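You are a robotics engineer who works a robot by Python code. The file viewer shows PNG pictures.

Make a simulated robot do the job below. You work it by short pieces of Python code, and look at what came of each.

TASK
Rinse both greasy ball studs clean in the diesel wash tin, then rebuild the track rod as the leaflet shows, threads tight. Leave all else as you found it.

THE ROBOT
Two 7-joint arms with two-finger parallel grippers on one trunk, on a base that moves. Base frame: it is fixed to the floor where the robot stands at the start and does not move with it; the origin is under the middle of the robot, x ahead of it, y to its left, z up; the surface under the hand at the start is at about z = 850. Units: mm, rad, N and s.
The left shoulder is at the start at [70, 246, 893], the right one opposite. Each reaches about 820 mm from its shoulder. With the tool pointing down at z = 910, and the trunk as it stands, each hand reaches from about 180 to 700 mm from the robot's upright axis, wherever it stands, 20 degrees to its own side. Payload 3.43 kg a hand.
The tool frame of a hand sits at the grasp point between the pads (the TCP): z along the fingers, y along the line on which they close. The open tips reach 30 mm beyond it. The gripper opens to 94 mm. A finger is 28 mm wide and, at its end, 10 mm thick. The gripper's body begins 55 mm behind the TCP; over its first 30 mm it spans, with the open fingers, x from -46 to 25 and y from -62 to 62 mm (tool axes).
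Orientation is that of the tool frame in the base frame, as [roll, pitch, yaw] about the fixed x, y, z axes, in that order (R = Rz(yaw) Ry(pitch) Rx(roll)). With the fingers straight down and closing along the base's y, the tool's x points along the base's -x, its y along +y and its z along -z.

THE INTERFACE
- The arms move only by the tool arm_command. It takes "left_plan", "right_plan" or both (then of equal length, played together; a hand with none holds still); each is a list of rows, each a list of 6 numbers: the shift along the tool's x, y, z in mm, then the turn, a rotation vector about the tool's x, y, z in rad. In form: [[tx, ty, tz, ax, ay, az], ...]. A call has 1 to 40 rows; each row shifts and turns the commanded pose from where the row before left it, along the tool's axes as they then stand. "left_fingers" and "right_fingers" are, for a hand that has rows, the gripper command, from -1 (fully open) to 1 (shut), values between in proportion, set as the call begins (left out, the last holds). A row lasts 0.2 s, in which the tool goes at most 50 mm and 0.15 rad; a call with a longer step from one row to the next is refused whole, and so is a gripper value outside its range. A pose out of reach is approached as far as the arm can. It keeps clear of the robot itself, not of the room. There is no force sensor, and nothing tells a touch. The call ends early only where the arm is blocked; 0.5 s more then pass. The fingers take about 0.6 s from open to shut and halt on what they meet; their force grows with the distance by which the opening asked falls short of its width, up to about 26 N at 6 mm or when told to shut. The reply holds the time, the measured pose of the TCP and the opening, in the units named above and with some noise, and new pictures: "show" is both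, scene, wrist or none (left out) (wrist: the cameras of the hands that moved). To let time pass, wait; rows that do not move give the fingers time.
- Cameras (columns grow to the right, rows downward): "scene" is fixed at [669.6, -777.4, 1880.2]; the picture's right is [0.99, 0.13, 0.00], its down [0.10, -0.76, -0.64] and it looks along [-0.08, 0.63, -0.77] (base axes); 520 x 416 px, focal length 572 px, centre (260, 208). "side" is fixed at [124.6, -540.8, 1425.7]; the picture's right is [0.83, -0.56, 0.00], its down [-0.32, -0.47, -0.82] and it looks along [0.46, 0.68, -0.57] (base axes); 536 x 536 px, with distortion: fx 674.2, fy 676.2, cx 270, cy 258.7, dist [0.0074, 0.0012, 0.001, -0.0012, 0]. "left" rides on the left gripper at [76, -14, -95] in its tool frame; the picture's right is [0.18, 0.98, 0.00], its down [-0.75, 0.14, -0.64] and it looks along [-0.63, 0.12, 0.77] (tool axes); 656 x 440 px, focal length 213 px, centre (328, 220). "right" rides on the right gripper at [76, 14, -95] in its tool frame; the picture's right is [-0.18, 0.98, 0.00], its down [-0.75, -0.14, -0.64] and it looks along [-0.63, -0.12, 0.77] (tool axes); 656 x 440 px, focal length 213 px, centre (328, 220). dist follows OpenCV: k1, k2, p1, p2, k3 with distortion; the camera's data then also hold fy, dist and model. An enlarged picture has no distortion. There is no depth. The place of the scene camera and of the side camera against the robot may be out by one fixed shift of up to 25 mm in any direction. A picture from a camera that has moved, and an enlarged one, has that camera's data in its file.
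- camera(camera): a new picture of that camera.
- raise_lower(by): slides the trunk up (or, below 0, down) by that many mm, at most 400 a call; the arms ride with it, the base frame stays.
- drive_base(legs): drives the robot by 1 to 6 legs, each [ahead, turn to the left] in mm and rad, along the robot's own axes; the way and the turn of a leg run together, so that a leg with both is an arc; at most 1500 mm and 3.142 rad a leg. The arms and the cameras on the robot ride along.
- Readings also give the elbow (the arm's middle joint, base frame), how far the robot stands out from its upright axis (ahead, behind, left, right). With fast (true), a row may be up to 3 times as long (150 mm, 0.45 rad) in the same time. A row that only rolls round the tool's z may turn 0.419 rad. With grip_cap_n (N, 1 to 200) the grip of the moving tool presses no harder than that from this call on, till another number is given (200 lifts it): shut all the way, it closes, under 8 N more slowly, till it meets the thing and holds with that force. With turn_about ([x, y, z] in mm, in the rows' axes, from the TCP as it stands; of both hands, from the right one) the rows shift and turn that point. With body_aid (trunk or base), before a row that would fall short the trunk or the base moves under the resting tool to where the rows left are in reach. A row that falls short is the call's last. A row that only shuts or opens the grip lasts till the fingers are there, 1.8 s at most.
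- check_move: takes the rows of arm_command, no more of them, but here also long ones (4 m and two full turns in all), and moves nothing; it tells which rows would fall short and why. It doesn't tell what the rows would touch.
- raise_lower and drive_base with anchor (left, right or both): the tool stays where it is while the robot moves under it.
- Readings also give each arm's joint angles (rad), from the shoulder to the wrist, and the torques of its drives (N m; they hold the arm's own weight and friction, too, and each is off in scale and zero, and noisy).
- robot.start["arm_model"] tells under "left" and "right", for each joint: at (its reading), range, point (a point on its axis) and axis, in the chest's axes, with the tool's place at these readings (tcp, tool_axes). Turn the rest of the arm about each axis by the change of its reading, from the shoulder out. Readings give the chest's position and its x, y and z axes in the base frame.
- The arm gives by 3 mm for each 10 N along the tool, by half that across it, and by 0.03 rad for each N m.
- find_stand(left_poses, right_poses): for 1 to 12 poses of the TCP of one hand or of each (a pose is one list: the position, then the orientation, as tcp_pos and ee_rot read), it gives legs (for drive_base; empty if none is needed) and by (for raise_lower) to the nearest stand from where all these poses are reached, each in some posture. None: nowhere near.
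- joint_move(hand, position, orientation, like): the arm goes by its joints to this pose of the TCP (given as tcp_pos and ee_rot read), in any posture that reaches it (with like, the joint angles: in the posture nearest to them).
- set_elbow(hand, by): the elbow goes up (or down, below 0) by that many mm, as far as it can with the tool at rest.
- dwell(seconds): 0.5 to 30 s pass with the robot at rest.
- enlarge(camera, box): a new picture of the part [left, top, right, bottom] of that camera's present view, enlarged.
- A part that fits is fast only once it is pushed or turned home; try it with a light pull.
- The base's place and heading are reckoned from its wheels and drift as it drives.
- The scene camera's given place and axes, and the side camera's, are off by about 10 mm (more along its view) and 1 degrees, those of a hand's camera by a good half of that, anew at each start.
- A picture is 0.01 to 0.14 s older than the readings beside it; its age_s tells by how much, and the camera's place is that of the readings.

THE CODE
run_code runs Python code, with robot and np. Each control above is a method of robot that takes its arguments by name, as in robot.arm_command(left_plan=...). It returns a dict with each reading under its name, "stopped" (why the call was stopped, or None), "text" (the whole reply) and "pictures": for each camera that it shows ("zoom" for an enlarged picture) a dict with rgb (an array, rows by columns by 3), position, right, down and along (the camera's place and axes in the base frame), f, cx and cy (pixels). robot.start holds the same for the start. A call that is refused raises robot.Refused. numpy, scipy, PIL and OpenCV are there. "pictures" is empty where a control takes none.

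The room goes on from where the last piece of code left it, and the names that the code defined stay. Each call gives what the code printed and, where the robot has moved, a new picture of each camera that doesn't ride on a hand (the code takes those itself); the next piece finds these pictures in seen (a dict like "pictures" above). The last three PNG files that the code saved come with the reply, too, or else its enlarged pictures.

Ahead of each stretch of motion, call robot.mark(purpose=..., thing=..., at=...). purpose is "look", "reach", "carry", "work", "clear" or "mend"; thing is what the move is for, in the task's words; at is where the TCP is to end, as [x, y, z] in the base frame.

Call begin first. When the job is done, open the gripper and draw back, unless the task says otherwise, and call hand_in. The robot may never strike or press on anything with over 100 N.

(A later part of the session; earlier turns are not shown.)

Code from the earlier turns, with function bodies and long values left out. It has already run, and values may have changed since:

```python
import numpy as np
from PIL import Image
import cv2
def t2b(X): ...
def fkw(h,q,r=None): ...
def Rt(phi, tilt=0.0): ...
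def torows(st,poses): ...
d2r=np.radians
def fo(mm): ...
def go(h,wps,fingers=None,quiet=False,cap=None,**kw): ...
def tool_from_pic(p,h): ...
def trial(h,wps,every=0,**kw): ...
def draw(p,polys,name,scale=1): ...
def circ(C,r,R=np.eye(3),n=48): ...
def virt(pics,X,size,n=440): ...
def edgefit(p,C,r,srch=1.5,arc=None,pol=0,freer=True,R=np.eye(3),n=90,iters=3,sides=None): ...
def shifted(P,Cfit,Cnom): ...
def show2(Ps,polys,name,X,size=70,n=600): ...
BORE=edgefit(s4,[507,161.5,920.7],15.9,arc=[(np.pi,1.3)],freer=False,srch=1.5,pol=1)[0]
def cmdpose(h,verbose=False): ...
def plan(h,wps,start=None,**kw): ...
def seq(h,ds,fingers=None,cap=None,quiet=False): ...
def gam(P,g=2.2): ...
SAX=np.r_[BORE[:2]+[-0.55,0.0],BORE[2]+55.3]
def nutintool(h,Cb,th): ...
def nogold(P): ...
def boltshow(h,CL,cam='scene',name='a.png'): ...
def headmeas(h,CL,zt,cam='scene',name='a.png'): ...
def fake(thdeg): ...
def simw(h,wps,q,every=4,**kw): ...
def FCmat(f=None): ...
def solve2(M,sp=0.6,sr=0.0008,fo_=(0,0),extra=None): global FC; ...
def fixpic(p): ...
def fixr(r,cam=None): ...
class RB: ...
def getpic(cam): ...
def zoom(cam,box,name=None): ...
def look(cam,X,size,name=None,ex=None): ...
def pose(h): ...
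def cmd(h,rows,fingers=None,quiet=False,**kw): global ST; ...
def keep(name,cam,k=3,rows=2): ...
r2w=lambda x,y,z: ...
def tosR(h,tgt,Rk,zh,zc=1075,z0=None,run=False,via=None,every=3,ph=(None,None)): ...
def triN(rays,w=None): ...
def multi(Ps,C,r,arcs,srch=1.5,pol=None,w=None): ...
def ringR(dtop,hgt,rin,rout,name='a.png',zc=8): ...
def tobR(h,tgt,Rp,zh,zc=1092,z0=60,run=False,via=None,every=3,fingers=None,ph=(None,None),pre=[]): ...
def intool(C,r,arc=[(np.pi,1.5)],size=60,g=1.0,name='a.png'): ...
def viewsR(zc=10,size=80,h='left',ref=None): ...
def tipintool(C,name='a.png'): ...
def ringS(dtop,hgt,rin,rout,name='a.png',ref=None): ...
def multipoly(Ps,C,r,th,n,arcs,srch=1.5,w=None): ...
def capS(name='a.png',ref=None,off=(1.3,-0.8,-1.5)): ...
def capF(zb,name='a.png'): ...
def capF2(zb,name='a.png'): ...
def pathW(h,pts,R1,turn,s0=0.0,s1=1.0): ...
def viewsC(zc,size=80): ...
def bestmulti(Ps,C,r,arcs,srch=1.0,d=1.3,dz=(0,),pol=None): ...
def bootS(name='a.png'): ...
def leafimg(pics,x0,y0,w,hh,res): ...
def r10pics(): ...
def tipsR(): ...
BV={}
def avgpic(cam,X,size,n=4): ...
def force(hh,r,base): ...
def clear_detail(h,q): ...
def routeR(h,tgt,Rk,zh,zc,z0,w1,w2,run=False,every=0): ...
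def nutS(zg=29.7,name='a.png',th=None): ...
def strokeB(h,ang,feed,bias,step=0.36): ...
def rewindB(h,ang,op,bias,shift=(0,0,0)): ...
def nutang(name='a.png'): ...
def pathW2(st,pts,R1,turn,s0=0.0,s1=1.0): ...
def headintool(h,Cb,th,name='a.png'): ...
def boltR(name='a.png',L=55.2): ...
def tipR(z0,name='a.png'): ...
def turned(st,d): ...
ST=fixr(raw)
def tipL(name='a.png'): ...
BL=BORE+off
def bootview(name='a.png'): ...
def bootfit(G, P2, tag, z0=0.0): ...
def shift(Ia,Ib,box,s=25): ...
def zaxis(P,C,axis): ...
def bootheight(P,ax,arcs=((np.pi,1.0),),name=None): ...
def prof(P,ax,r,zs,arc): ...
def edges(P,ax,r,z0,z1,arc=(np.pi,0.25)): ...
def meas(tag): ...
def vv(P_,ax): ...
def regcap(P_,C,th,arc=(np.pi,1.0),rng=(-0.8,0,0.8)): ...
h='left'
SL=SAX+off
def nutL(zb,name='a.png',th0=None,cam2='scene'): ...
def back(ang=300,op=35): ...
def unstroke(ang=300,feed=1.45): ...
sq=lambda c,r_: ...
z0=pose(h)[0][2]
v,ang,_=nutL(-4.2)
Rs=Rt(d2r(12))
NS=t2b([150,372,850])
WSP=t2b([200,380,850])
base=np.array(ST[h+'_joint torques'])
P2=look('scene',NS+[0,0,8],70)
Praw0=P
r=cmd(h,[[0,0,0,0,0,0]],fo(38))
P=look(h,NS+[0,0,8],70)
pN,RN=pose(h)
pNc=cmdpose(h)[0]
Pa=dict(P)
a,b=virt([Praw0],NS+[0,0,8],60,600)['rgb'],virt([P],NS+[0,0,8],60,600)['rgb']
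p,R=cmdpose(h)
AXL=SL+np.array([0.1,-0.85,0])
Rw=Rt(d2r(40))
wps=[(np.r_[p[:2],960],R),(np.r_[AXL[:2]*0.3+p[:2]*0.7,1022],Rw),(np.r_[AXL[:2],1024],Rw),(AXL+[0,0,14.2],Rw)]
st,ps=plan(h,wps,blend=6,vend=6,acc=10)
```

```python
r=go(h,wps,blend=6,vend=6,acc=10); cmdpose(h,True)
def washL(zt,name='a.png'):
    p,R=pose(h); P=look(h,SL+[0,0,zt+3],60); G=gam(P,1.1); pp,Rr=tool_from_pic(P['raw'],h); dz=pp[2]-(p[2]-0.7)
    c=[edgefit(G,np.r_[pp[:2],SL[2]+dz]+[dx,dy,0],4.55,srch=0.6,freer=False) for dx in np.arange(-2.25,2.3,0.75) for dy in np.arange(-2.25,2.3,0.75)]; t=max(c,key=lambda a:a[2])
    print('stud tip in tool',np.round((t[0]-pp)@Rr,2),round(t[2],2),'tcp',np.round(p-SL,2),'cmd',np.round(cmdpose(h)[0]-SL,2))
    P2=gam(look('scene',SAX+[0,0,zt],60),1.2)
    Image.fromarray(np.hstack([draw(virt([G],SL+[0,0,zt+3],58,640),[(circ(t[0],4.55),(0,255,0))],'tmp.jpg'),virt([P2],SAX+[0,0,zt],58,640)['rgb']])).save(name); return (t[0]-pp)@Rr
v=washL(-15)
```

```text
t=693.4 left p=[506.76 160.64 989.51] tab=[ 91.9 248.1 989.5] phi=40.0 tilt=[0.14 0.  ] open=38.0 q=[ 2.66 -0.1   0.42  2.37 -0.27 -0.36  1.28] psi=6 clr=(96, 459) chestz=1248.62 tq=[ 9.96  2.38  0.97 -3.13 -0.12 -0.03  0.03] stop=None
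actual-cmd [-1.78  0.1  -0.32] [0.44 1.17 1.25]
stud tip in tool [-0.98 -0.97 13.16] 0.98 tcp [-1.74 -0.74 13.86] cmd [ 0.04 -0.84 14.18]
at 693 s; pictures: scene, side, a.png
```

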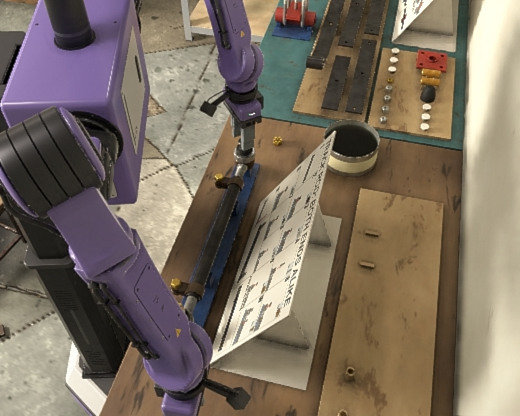

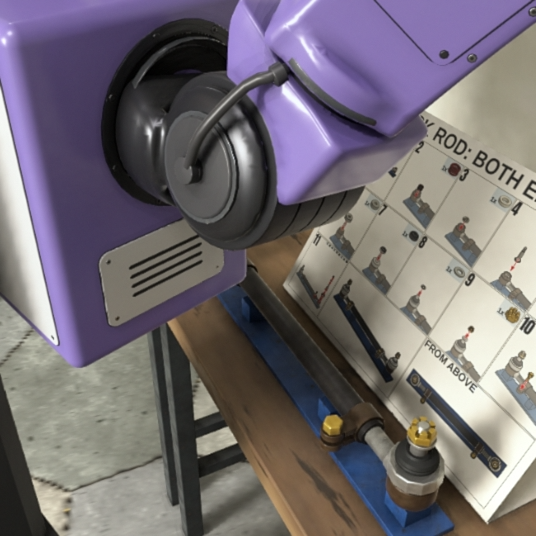

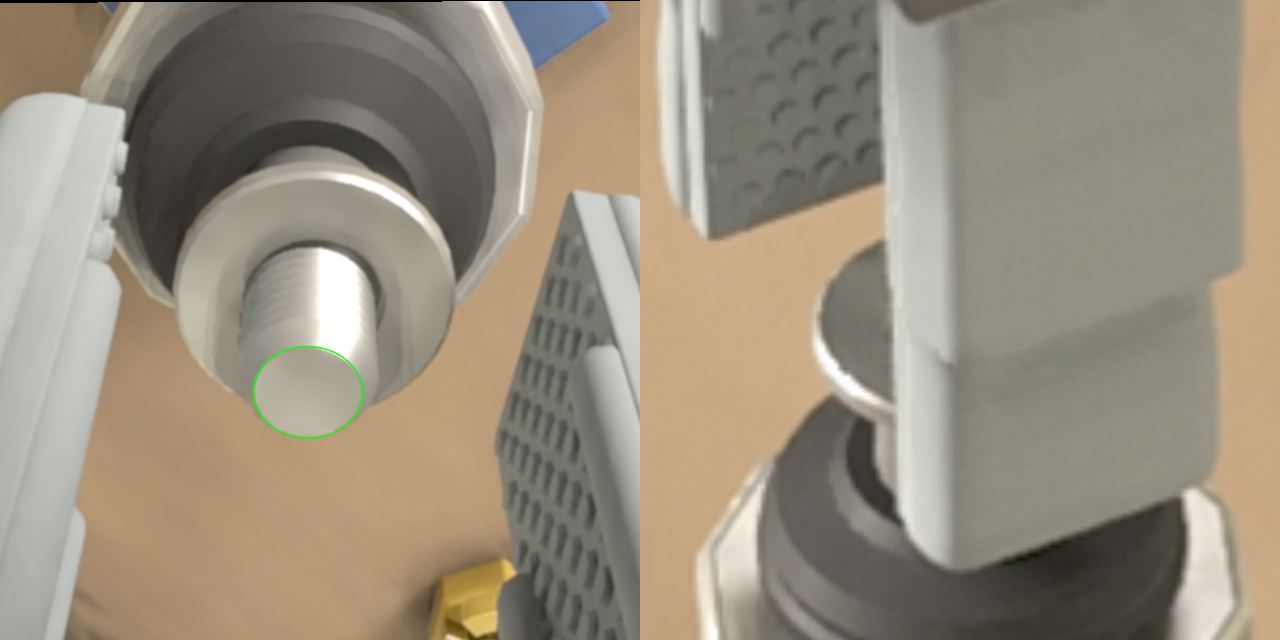

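```python
p,R=pose(h); seq(h,[R@[-1.3,-0.7,0.7]],quiet=True)
cmd(h,[[0,0,0,0,0,0]],1); base=np.array(ST[h+'_joint torques']); v=washL(-15,'b.png'); zW=cmdpose(h)[0][2]-SL[2]
seq(h,[[0,0,1.5],[0,0,1.8]]); print(force(h,ST,base)); v=washL(-12)
```

```text
t=694.4 left p=[510.65 159.81 989.91] tab=[ 95.8 247.7 989.9] phi=40.0 tilt=[0.14 0.  ] open=24.8 q=[ 2.65 -0.1   0.42  2.36 -0.27 -0.36  1.28] psi=6 clr=(94, 456) chestz=1248.62 tq=[ 9.28  2.24  1.23 -3.75  0.   -0.17  0.03] stop=None
stud tip in tool [ 0.93 -0.06 12.59] 0.94 tcp [ 1.14 -0.97 13.29] cmd [ 1.55 -0.77 13.5 ]
t=695.1 left p=[509.35 159.82 990.91] tab=[ 94.6 247.6 990.9] phi=40.0 tilt=[0.14 0.  ] open=24.8 q=[ 2.66 -0.1   0.42  2.36 -0.26 -0.37  1.28] psi=6 clr=(95, 456) chestz=1248.62 tq=[ 9.96  3.26  0.93 -3.22 -0.03 -0.14  0.06] stop=None
(array([-0.4,  0.6,  1.7]), array([0.7, 0.7, 1.9]), 2.7)
stud tip in tool [ 1.09  0.22 14.41] 0.97 tcp [ 0.89 -1.04 15.11] cmd [ 1.53 -0.79 16.75]
at 695 s; pictures: scene, side, b.png, a.png
```

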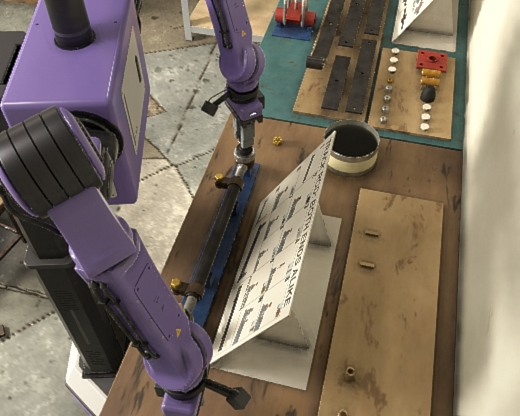

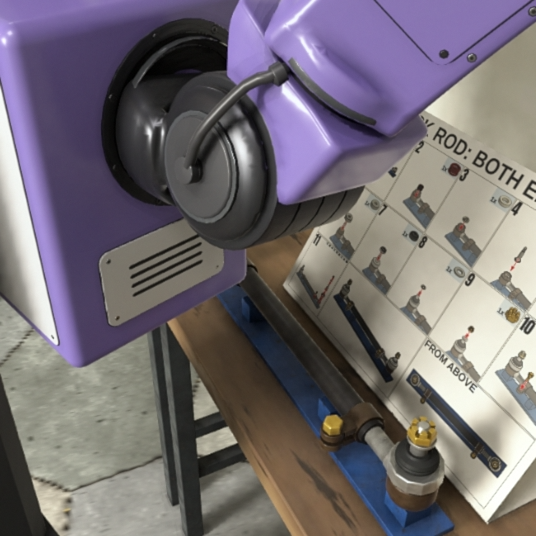

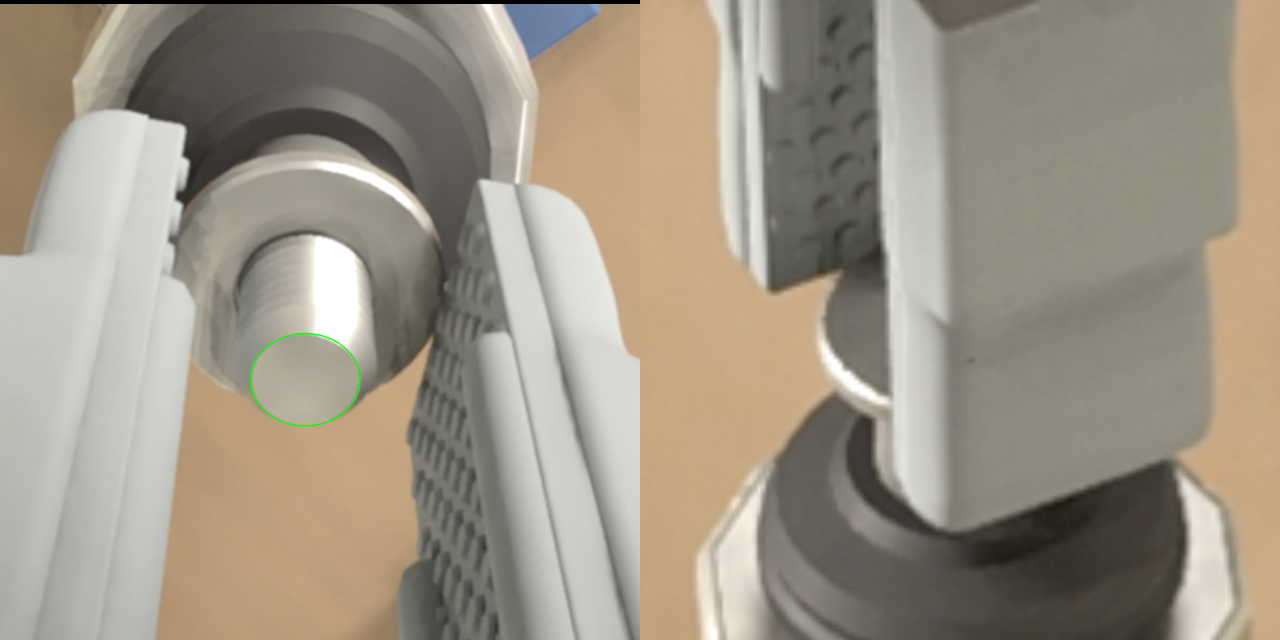

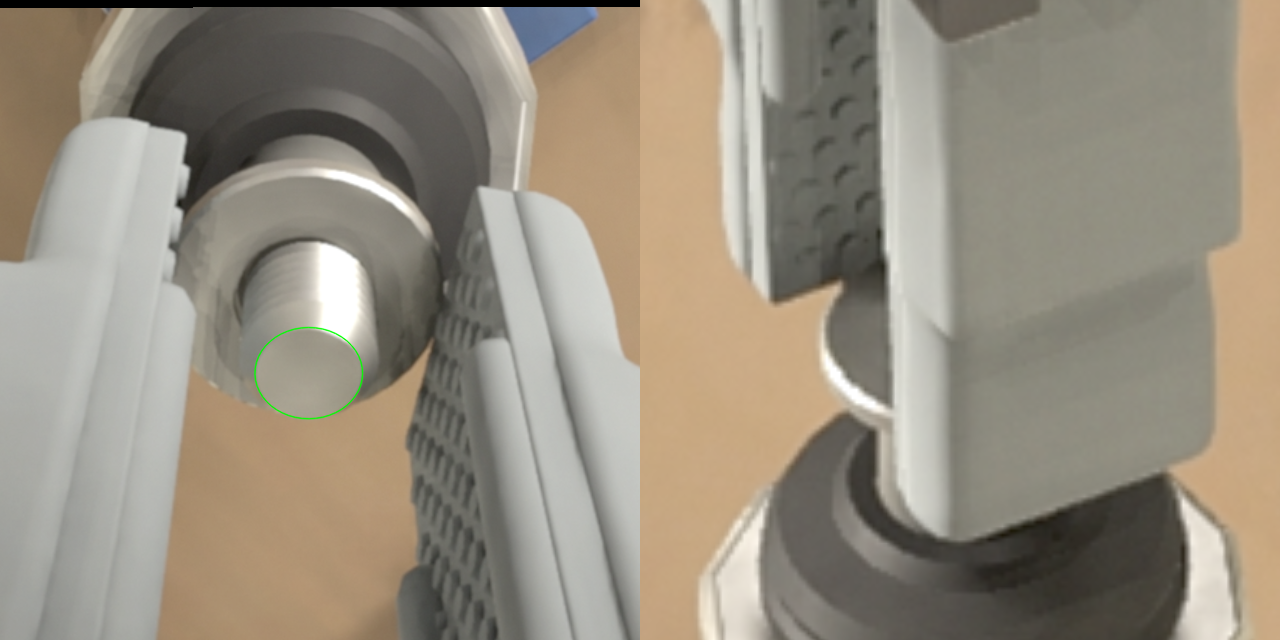

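```python
p,R=cmdpose(h); p1=p+np.array([-0.7,0,0])
wps=[(p1+[0,0,6],R),(p1+[0,0,36],R),(np.r_[WSP[:2]*0.85+p[:2]*0.15,1000],Rs),(np.r_[WSP[:2],950],Rs),(np.r_[WSP[:2],885],Rs)]
st,ps=plan(h,wps,blend=6,vend=8,acc=8); print([np.round(x[0]-p1,1).tolist() for x in ps[:6]]); trial(h,wps,0,blend=6,vend=8,acc=8)
r=go(h,wps,blend=6,vend=8,acc=8); base=np.array(ST[h+'_joint torques']); cmdpose(h,True)
seq(h,[[0,0,-2.5],[0,0,-1.6]]); print(force(h,ST,base)); cmdpose(h,True); print(pose(h)[0])
P0_=look(h,WSP+[0,0,4],70); Image.fromarray(virt([gam(P0_,1.3)],WSP+[0,0,4],60,600)['rgb']).save('a.png')
```

```text
[[0.3, 0.0, 4.9], [0.0, 0.0, 17.0], [3.1, 3.1, 34.1], [20.7, 20.5, 30.2], [43.0, 42.5, 23.9], [68.0, 67.2, 16.9]]
  sim 12 [200. 380. 885.] psi 18 [ 2.12  0.2   0.21  1.81 -0.63 -0.49  0.71] (160, 351) err 0.0
  worst clear [97, 351] limit margin 0.14
  13 rows; every row is in reach
t=698.0 left p=[629.03 280.25 884.4 ] tab=[199.6 381.  884.4] phi=12.0 tilt=[-0.1   0.23] open=24.8 q=[ 2.12  0.2   0.2   1.81 -0.61 -0.48  0.68] psi=17 clr=(162, 351) chestz=1248.72 tq=[15.09 -1.43  2.09 -2.95 -0.18 -0.03  0.07] stop=None
actual-cmd [-0.44  1.22 -0.06] [-0.85  3.87 -0.62]
t=698.8 left p=[630.02 279.64 880.2 ] tab=[200.7 380.5 880.2] phi=12.0 tilt=[-0.1   0.23] open=24.8 q=[ 2.1   0.2   0.2   1.8  -0.61 -0.47  0.68] psi=17 clr=(161, 352) chestz=1248.72 tq=[14.59 -0.98  2.59 -3.52 -0.03 -0.17  0.  ] stop=None
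(array([-0.4, -0.5,  1.3]), array([0.7, 0.6, 1.4]), 3.5)
actual-cmd [-0.89  0.98 -0.48] [-1.36  3.39 -1.65]
[628.43 280.23 880.35]
at 699 s; pictures: scene, side, a.png
```

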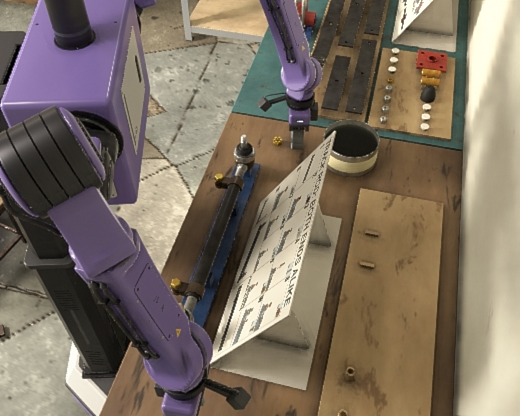

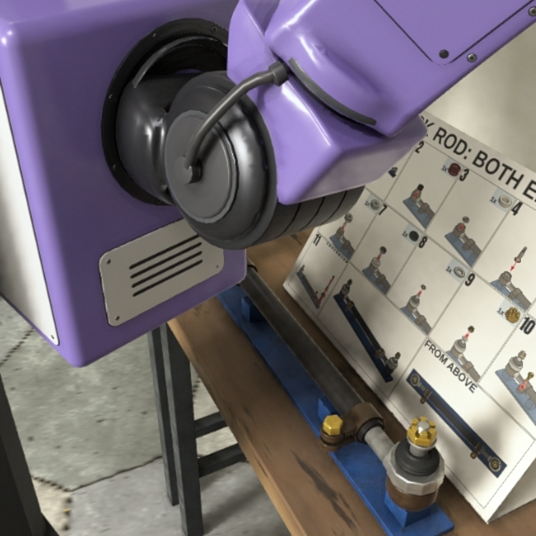

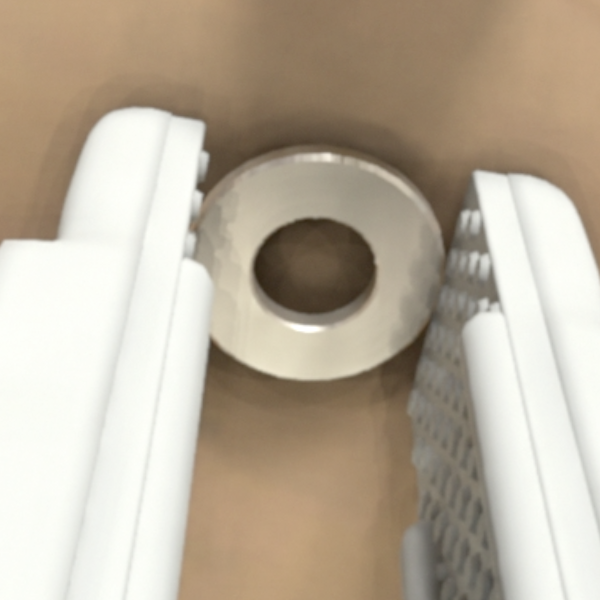

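```python
r=cmd(h,[[0,0,0,0,0,0]],fo(40)); P=look(h,WSP+[0,0,4],70); pW,RW=pose(h); pWc=cmdpose(h)[0]
def wtool(P):
    pp,Rr=tool_from_pic(P['raw'],h); G=gam(P,1.2); f=max((edgefit(G,pp+Rr@[dx,0,27.6],6.2,arc=[(np.pi,1.4)],srch=0.8,freer=False) for dx in (-1,0,1,2)),key=lambda a:a[2]); return np.round((f[0]-pp)@Rr,2),round(f[2],2)
print('washer hole in tool before/after',wtool(P0_),wtool(P))
IL0=vv(BV[('L','scene')],BORE)
def bootlev(tag,box=(250,400,540,520)):
    I=vv(look('scene',BORE+[0,0,25],75),BORE); s1=shift(IL0,I,box,40); c=shift(IL0,I,(250,660,560,750),10)
    print(tag,'boot shift vs first fit',np.round(np.array(s1[:2])/11.43,2),s1[2],'cap',np.round(np.array(c[:2])/11.43,2),c[2]); return I
I=bootlev('loose'); Image.fromarray(np.hstack([IL0,I])).save('b.png')
robot.mark(purpose='mend',thing='boot (left end)',at=[float(BL[0]),float(BL[1]),float(BL[2]+40)])
p,R=cmdpose(h); Rbt=Rt(d2r(66)); AXB=np.r_[AXL[:2]+[0.8,0],BL[2]]
wps=[(np.r_[p[:2],960],R),(np.r_[AXB[:2]*0.3+p[:2]*0.7,1022],None),(np.r_[AXB[:2],1024],Rbt),(AXB+[0,0,41],Rbt)]
trial(h,wps,3,blend=6,vend=7,acc=10); st,ps=plan(h,wps,blend=6,vend=7,acc=10); print([np.round(x[0]-AXL).tolist() for x in ps[-9:]])
```

```text
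t=699.4 left p=[630.32 279.63 880.  ] tab=[200.9 380.5 880. ] phi=12.0 tilt=[-0.1   0.23] open=39.8 q=[ 2.1   0.2   0.2   1.8  -0.61 -0.47  0.68] psi=17 clr=(161, 352) chestz=1248.72 tq=[15.1  -1.43  2.41 -3.42 -0.08 -0.1   0.05] stop=None
washer hole in tool before/after (array([ 0.97, -0.14, 27.61]), 1.0) (array([ 1.1 , -0.26, 27.61]), 1.0)
loose boot shift vs first fit [ 0.17 -0.15] 0.89 cap [0.17 0.03] 0.86
  sim 0 [200. 380. 888.] psi 17 [ 2.13  0.2   0.2   1.82 -0.6  -0.48  0.69] (160, 351) err 0.0
  sim 3 [197. 376. 966.] psi 20 [ 2.36  0.26  0.23  1.94 -0.52 -0.64  0.7 ] (165, 354) err 0.0
  sim 6 [ 155.  323. 1022.] psi 16 [ 2.61  0.17  0.28  2.17 -0.38 -0.65  0.93] (131, 396) err 0.0
  sim 9 [ 123.  284. 1023.] psi 8 [ 2.71  0.01  0.33  2.29 -0.2  -0.54  1.25] (114, 424) err 0.0
  sim 12 [  95.  249. 1022.] psi 3 [ 2.79 -0.11  0.42  2.38  0.   -0.46  1.53] (108, 447) err 0.0
  sim 15 [ 94. 248. 966.] psi 2 [ 2.6  -0.21  0.39  2.34 -0.05 -0.27  1.5 ] (88, 447) err 0.0
  sim 16 [ 94. 248. 962.] psi 1 [ 2.58 -0.22  0.38  2.33 -0.05 -0.25  1.49] (87, 447) err 0.0
  worst clear [87, 351] limit margin 0.13
  17 rows; every row is in reach
[[46.0, 44.0, 47.0], [34.0, 33.0, 47.0], [22.0, 21.0, 47.0], [11.0, 10.0, 48.0], [2.0, 1.0, 46.0], [1.0, -0.0, 21.0], [1.0, -0.0, 2.0], [1.0, -0.0, -10.0], [1.0, 0.0, -14.0]]
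at 699 s; pictures: scene, side, b.png
```

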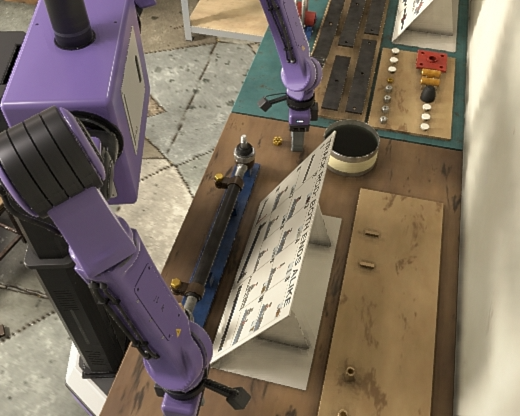

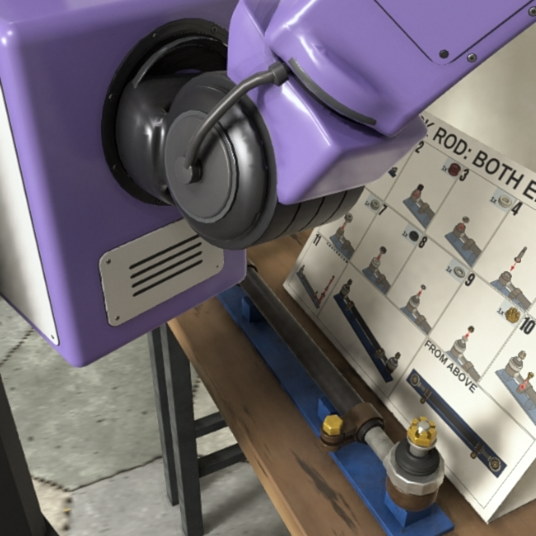

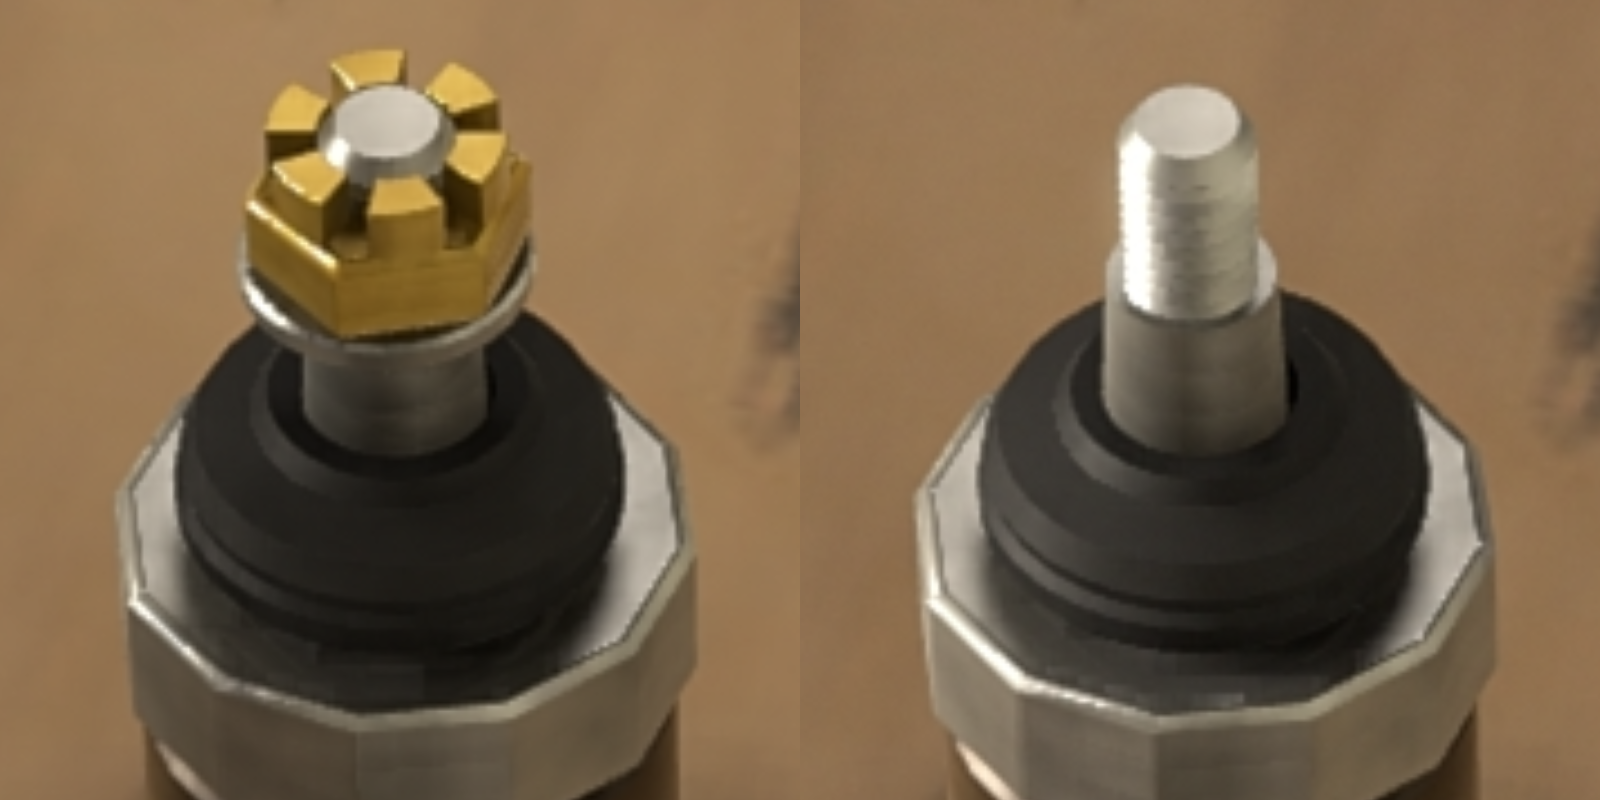

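```python
st,ps=plan(h,wps,blend=6,vend=7,acc=10); rows=torows(st,ps)
r=cmd(h,rows[:4],None,quiet=True) if False else None
r=cmd(h,rows,fo(46)); cmdpose(h,True)
def bootv(name='a.png',dz=0):
    p,R=pose(h); P=look(h,BL+[0,0,25+dz],85); G=gam(P,1.3); pp,Rr=tool_from_pic(P['raw'],h); d=pp[2]-(p[2]-0.7)
    c=[edgefit(G,np.r_[pp[:2],SL[2]+d]+[dx,dy,0],4.55,srch=0.6,freer=False) for dx in np.arange(-3,3.1,0.75) for dy in np.arange(-3,3.1,0.75)]; t=max(c,key=lambda a:a[2])
    print('stud tip in tool',np.round((t[0]-pp)@Rr,2),round(t[2],2),'tcp',np.round(p-BL,2),'cmd',np.round(cmdpose(h)[0]-BL,2))
    P2=gam(look('scene',BORE+[0,0,25+dz],75),1.4)
    Image.fromarray(np.hstack([draw(virt([G],BL+[0,0,28+dz],75,700),[(circ(t[0],4.55),(0,255,0))],'tmp.jpg'),virt([P2],BORE+[0,0,25+dz],75,700)['rgb']])).save(name); return (t[0]-pp)@Rr
v=bootv()
```

```text
t=703.4 left p=[508.66 160.62 961.11] tab=[ 93.8 248.3 961.1] phi=65.8 tilt=[0.32 0.18] open=45.9 q=[ 2.58 -0.22  0.38  2.33 -0.04 -0.26  1.48] psi=1 clr=(88, 448) chestz=1249.72 tq=[10.41  3.15  0.26 -2.42 -0.14 -0.05  0.05] stop=None
actual-cmd [-0.98  0.68  0.03] [ 1.09  4.72 -3.11]
stud tip in tool [  1.12  -0.11 -14.99] 0.91 tcp [-0.65 -0.16 41.01] cmd [ 0.33 -0.84 40.99]
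at 703 s; pictures: scene, side, a.png
```

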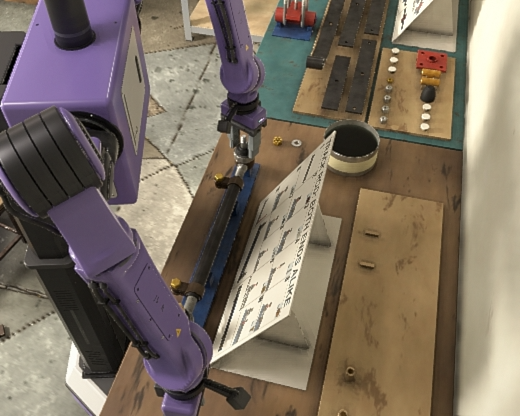

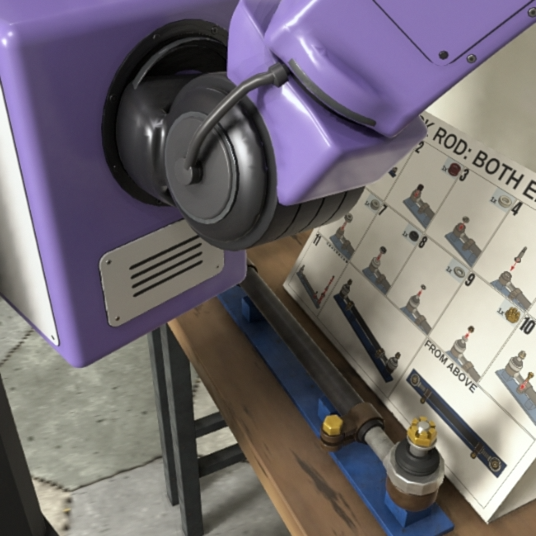

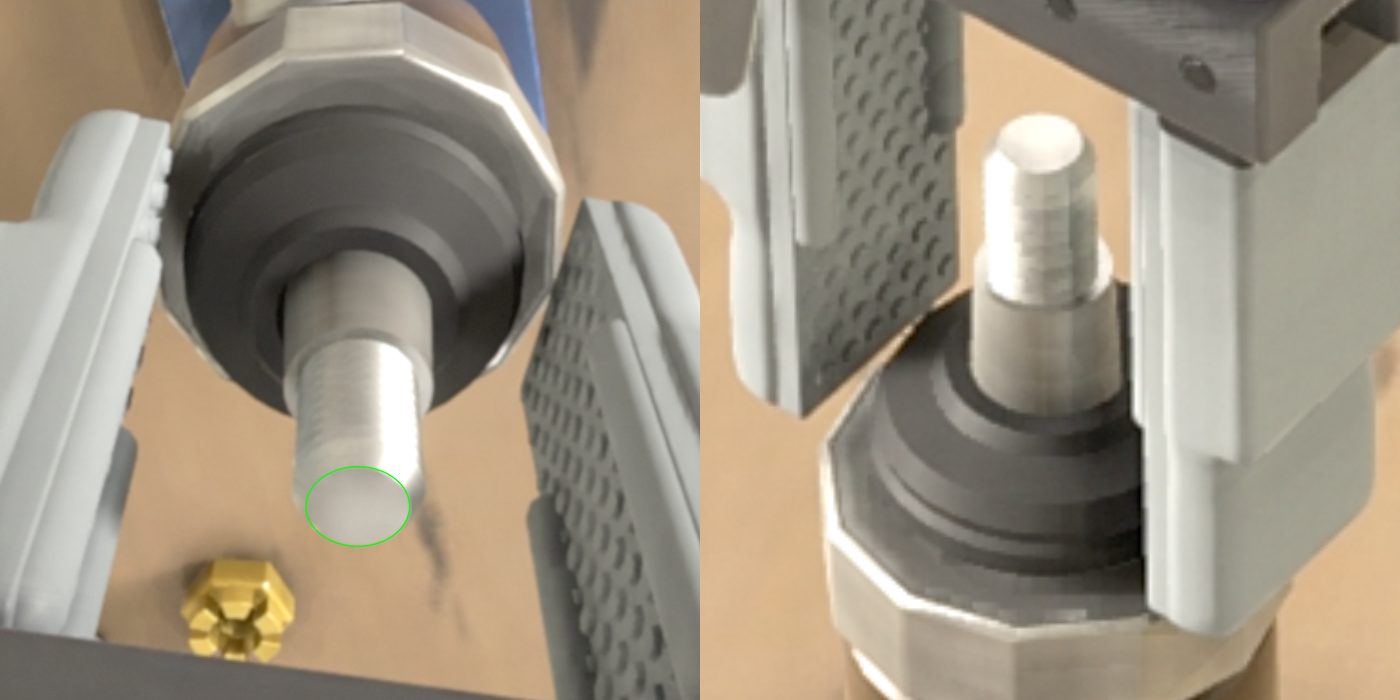

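```python
p,R=pose(h); seq(h,[R@[0.7,0.1,-1.5]],quiet=True); cmd(h,[[0,0,0,0,0,0]],1)
BOX=(262,395,470,520)
IG=vv(look('scene',BORE+[0,0,25],75),BORE); HG=look(h,BL+[0,0,25],85); zG=cmdpose(h)[0][2]-BL[2]; print('grip cmd z',zG,pose(h)[0]-BL)
print('boot vs first fit',np.array(shift(IL0,IG,BOX,40)[:2])/11.43)
base3=np.array(ST[h+'_joint torques'])
seq(h,[[0,0,3],[0,0,9],[0,0,14],[0,0,14],[0,0,9],[0,0,4]]); print(force(h,ST,base3)); base4=np.array(ST[h+'_joint torques'])
p,R=pose(h); print(p-BL,cmdpose(h)[0]-BL)
P1=gam(look(h,BL+[0,0,58],85),1.4); P2=gam(look('scene',BORE+[0,0,55],75),1.4)
Image.fromarray(np.hstack([virt([P1],BL+[0,0,55],75,700)['rgb'],virt([P2],BORE+[0,0,52],75,700)['rgb']])).save('a.png')
```

```text
t=705.1 left p=[509.15 159.82 963.81] tab=[ 94.4 247.6 963.8] phi=65.8 tilt=[0.2  0.18] open=38.4 q=[ 2.59 -0.22  0.38  2.33 -0.04 -0.26  1.48] psi=1 clr=(89, 448) chestz=1249.72 tq=[ 9.9   3.04  0.12 -2.93 -0.09 -0.06  0.01] stop=None
grip cmd z 42.50655118744771 [-0.53 -0.75 43.29]
boot vs first fit [-0.3  -0.41]
t=706.7 left p=[ 507.66  160.83 1016.21] tab=[  92.8  248.4 1016.2] phi=65.8 tilt=[0.32 0.06] open=38.4 q=[ 2.77 -0.12  0.43  2.38 -0.03 -0.45  1.56] psi=3 clr=(108, 449) chestz=1249.62 tq=[ 9.24  3.45  0.57 -3.59 -0.03 -0.17  0.03] stop=None
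(array([-0.3, -0.9,  1.7]), array([0.7, 0.7, 1.7]), 2.6)
[-1.52 -0.07 95.46] [-0.13 -1.35 95.51]
at 707 s; pictures: scene, side, a.png
```

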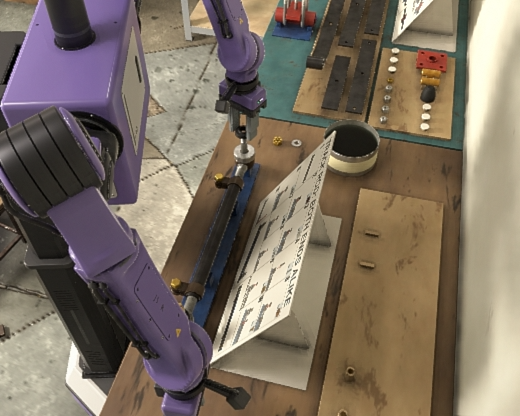

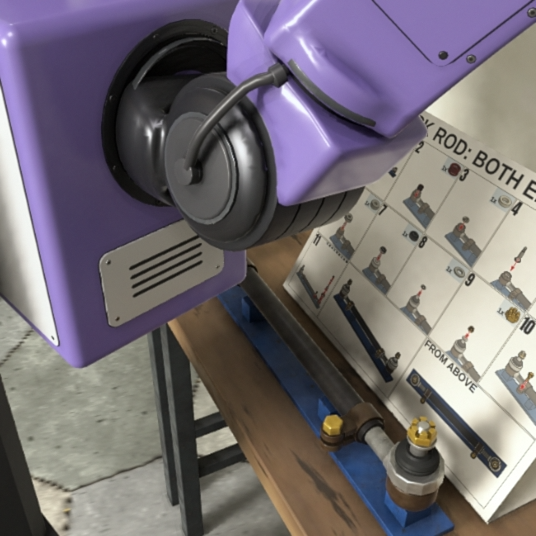

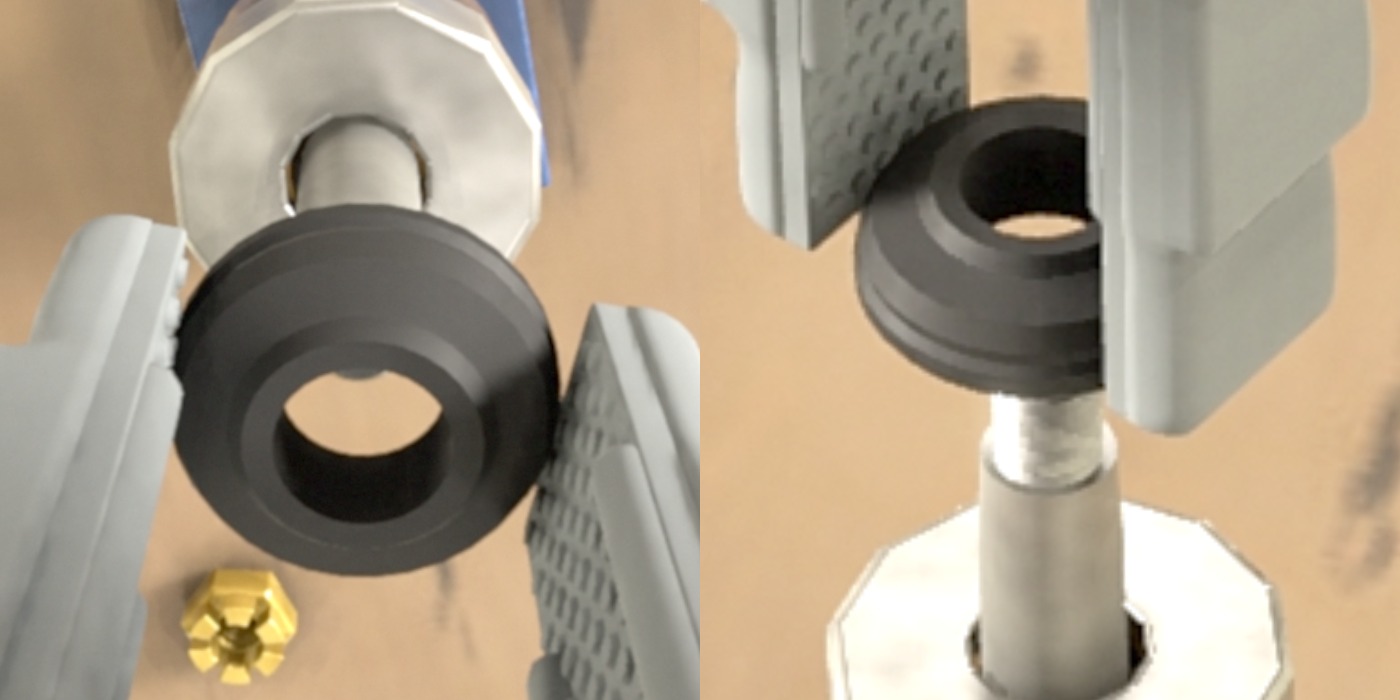

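```python
seq(h,[[0.3,-0.2,-5],[0,0,-9],[0,0,-6],[0,0,-2]]); print(force(h,ST,base4))
def bootS2(name='a.png'):
    p,R=pose(h); zt=p[2]-BL[2]-zG+23.6
    P1=gam(look(h,BL+[0,0,zt],80),1.5); P2=gam(look('scene',BORE+[0,0,zt],70),1.5); pp,Rr=tool_from_pic(P1['raw'],h)
    c=[edgefit(P1,SL+[dx,dy,0.7],4.55,srch=0.6,freer=False) for dx in np.arange(-3,3.1,0.75) for dy in np.arange(-3,3.1,0.75)]; t=max(c,key=lambda a:a[2])
    Q1=shifted(P1,t[0],SAX); C=np.r_[SAX[:2],BORE[2]+zt]
    b=bestmulti([Q1,P2],C,11.3,[[(np.pi,1.4)],[(np.pi,1.2)]],srch=0.7,d=0.8,dz=(-1,0,1)); b2=bestmulti([Q1,P2],b[0],8.5,[[(np.pi,1.4)],[(np.pi,1.2)]],srch=0.6,d=0.4)
    print('outer ring',np.round(b[0]-np.r_[SAX[:2],BORE[2]],2),b[1:],'inner',np.round(b2[0]-np.r_[SAX[:2],BORE[2]],2),b2[1:],'tipfit',round(t[2],2),'tcp',np.round(p-BL,2))
    show2([Q1,P2],[(circ(SAX,4.55),(0,255,0)),(circ(b2[0],8.5),(0,255,255))],name,C-[0,0,3],60,700); return b2[0]-np.r_[SAX[:2],BORE[2]]
d=bootS2()
```

```text
t=708.8 left p=[507.44 159.03 992.91] tab=[ 92.7 246.6 992.9] phi=65.8 tilt=[0.2  0.18] open=38.4 q=[ 2.7  -0.16  0.41  2.37 -0.04 -0.36  1.54] psi=2 clr=(100, 449) chestz=1249.62 tq=[ 9.57  3.58  0.08 -3.25 -0.15 -0.05 -0.02] stop=None
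(array([ 0.7,  1. , -1.4]), array([0.7, 0.7, 1.8]), 1.9)
outer ring [-0.73 -0.43 54.17] ([0.18, 0.18], [0.88, 0.74]) inner [-0.81  0.2  53.53] ([0.21, 0.21], [0.82, 0.85]) tipfit 0.99 tcp [-2.08 -1.4  73.56]
at 709 s; pictures: scene, side, a.png
```

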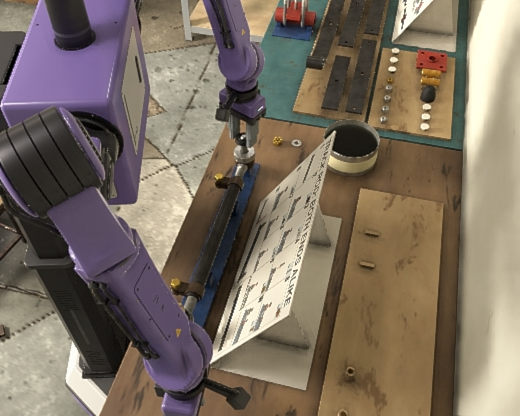

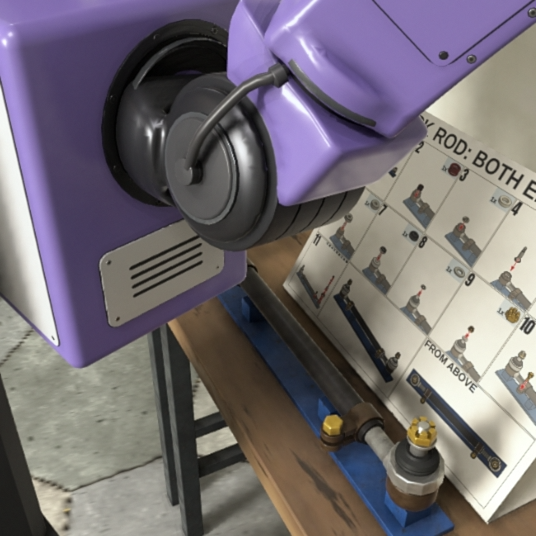

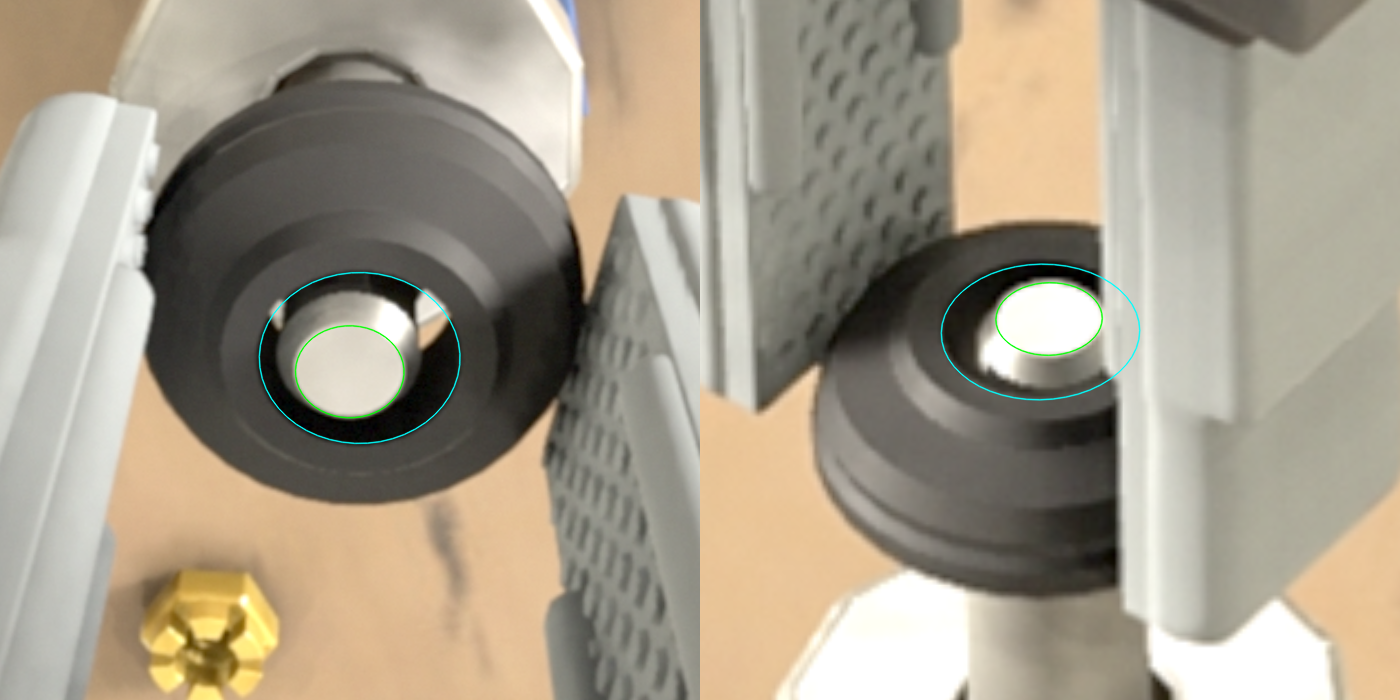

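```python
seq(h,[[0.9,0.1,-2],[0,0,-5],[0,0,-7],[0,0,-7],[0,0,-4],[0,0,-2]]); print(force(h,ST,base4))
EX2=[]
def meas2(tag):
    I=vv(look('scene',BORE+[0,0,25],75),BORE); H=look(h,BL+[0,0,25],85); s1=shift(IG,I,BOX,60)
    A_=virt([gam(HG,1.3)],BL+[0,0,22],70,800)['rgb']; B_=virt([gam(H,1.3)],BL+[0,0,22],70,800)['rgb']
    c=shift(A_,B_,(200,45,600,110),42); b=shift(A_,B_,(280,135,540,215),42)
    print(tag,'scene boot vs grip',np.round(np.array(s1[:2])/11.43,2),s1[2],'| hand boot-cap',np.round((np.array(b[:2])-c[:2])/11.43,2),b[2],c[2],'| tcp',np.round(np.array(ST[h+'_tcp_pos'])-BL,2),'fk',np.round(fkw(h,ST[h+'_joint angles'])[0]-BL,2),'F',force(h,ST,base4)[0])
    EX2.append((tag,I,B_)); return I,B_
I,B_=meas2('cmd46.5'); Image.fromarray(np.hstack([gam(dict(rgb=IG),1.4)['rgb'],gam(dict(rgb=I),1.4)['rgb']])).save('a.png')
```

```text
t=710.3 left p=[508.95 160.12 966.61] tab=[ 94.1 247.8 966.6] phi=65.8 tilt=[0.32 0.18] open=38.4 q=[ 2.6  -0.21  0.39  2.34 -0.06 -0.27  1.51] psi=2 clr=(90, 449) chestz=1249.62 tq=[ 9.52  2.85  0.31 -3.19 -0.12 -0.01  0.01] stop=None
(array([ 0.7,  0.7, -2.5]), array([0.7, 0.7, 1.9]), 2.1)
cmd46.5 scene boot vs grip [-0.19 -2.45] 0.96 | hand boot-cap [-0.02  0.97] 0.96 0.97 | tcp [-0.02 -1.1  45.91] fk [-1.78 -0.71 47.07] F [ 0.7  0.7 -2.5]
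at 710 s; pictures: scene, side, a.png
```

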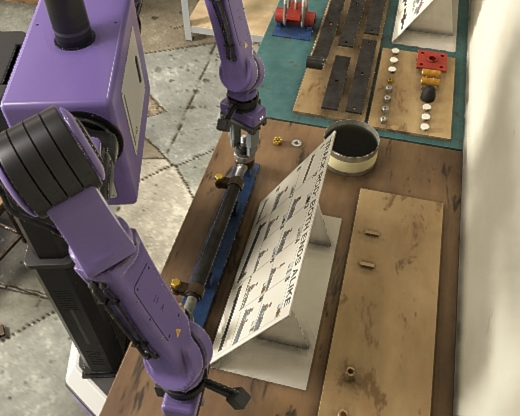

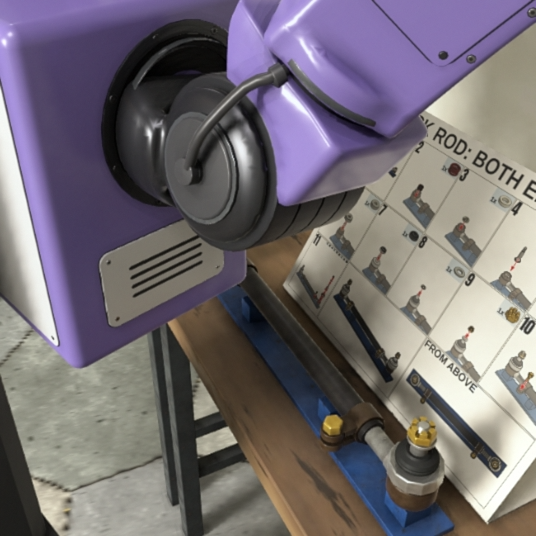

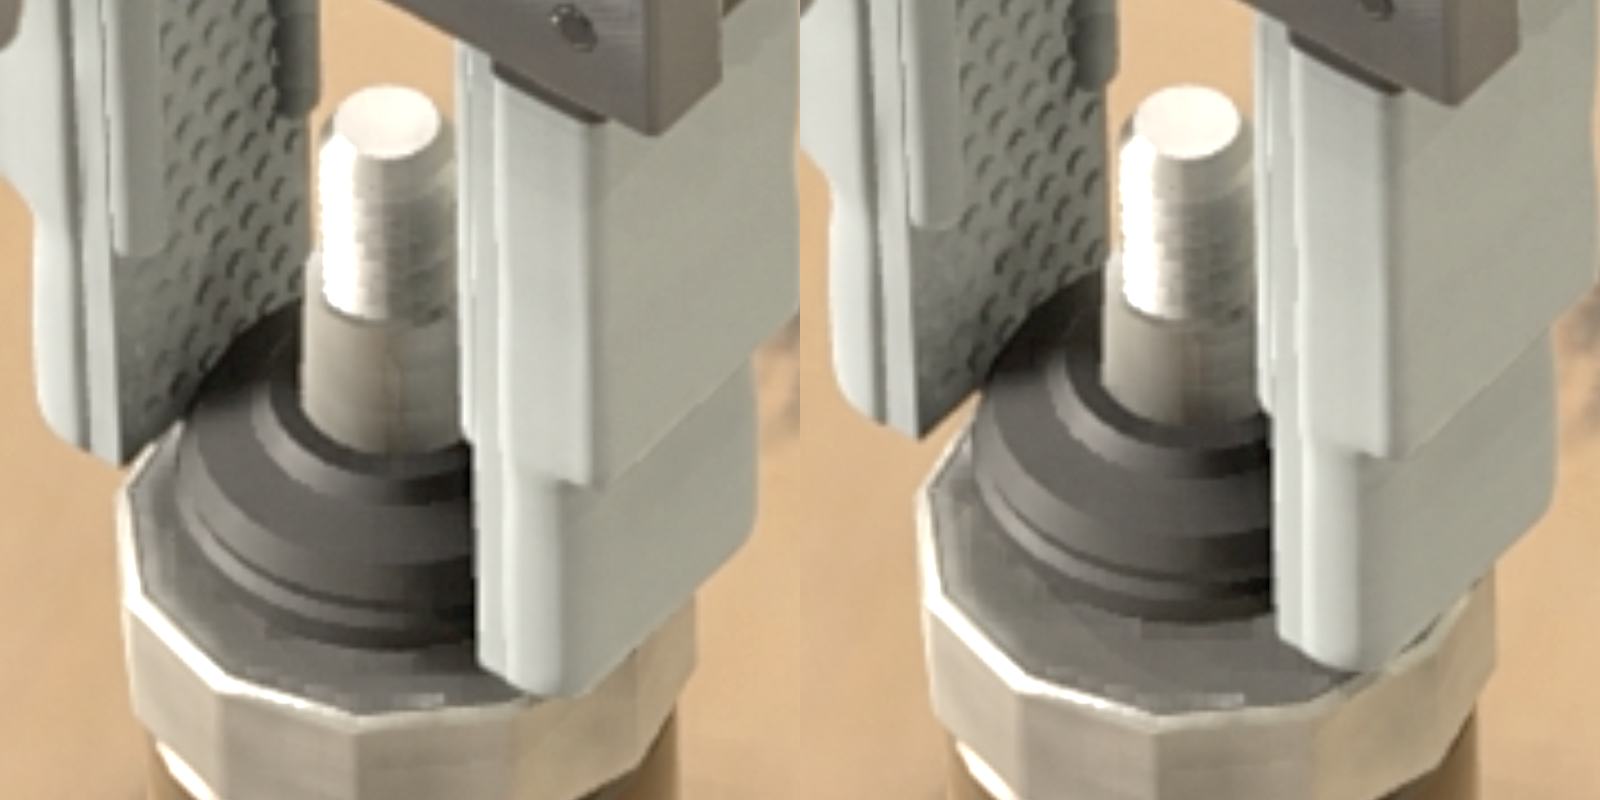

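```python
seq(h,[[0.2,0,-2.5],[0,0,-2.5]],quiet=True); meas2('cmd41.5')
seq(h,[[0,0,-2.5]],quiet=True); meas2('cmd39')
seq(h,[[0,0,-2.5],[0,0,-1.5]],quiet=True); meas2('cmd35')
Image.fromarray(np.hstack([cv2.resize(gam(dict(rgb=e[1]),1.4)['rgb'],(640,640)) for e in EX2[-3:]])).save('a.png')
```

```text
cmd41.5 scene boot vs grip [0.38 0.31] 0.97 | hand boot-cap [-0.45 -0.27] 0.97 0.98 | tcp [-0.52 -1.5  42.31] fk [-0.44 -1.4  42.58] F [ 2.4  0.1 -2.1]
cmd39 scene boot vs grip [0.31 0.89] 0.98 | hand boot-cap [-0.23 -0.31] 0.96 0.99 | tcp [-0.82 -1.1  42.01] fk [-0.53 -1.23 41.67] F [ 3.4 -0.7 -7.1]
cmd35 scene boot vs grip [0.17 0.83] 0.97 | hand boot-cap [-0.26 -0.26] 0.96 0.98 | tcp [-1.02 -1.1  42.01] fk [-0.2  -0.57 40.8 ] F [  2.1  -1.3 -17.9]
at 712 s; pictures: scene, side, a.png
```

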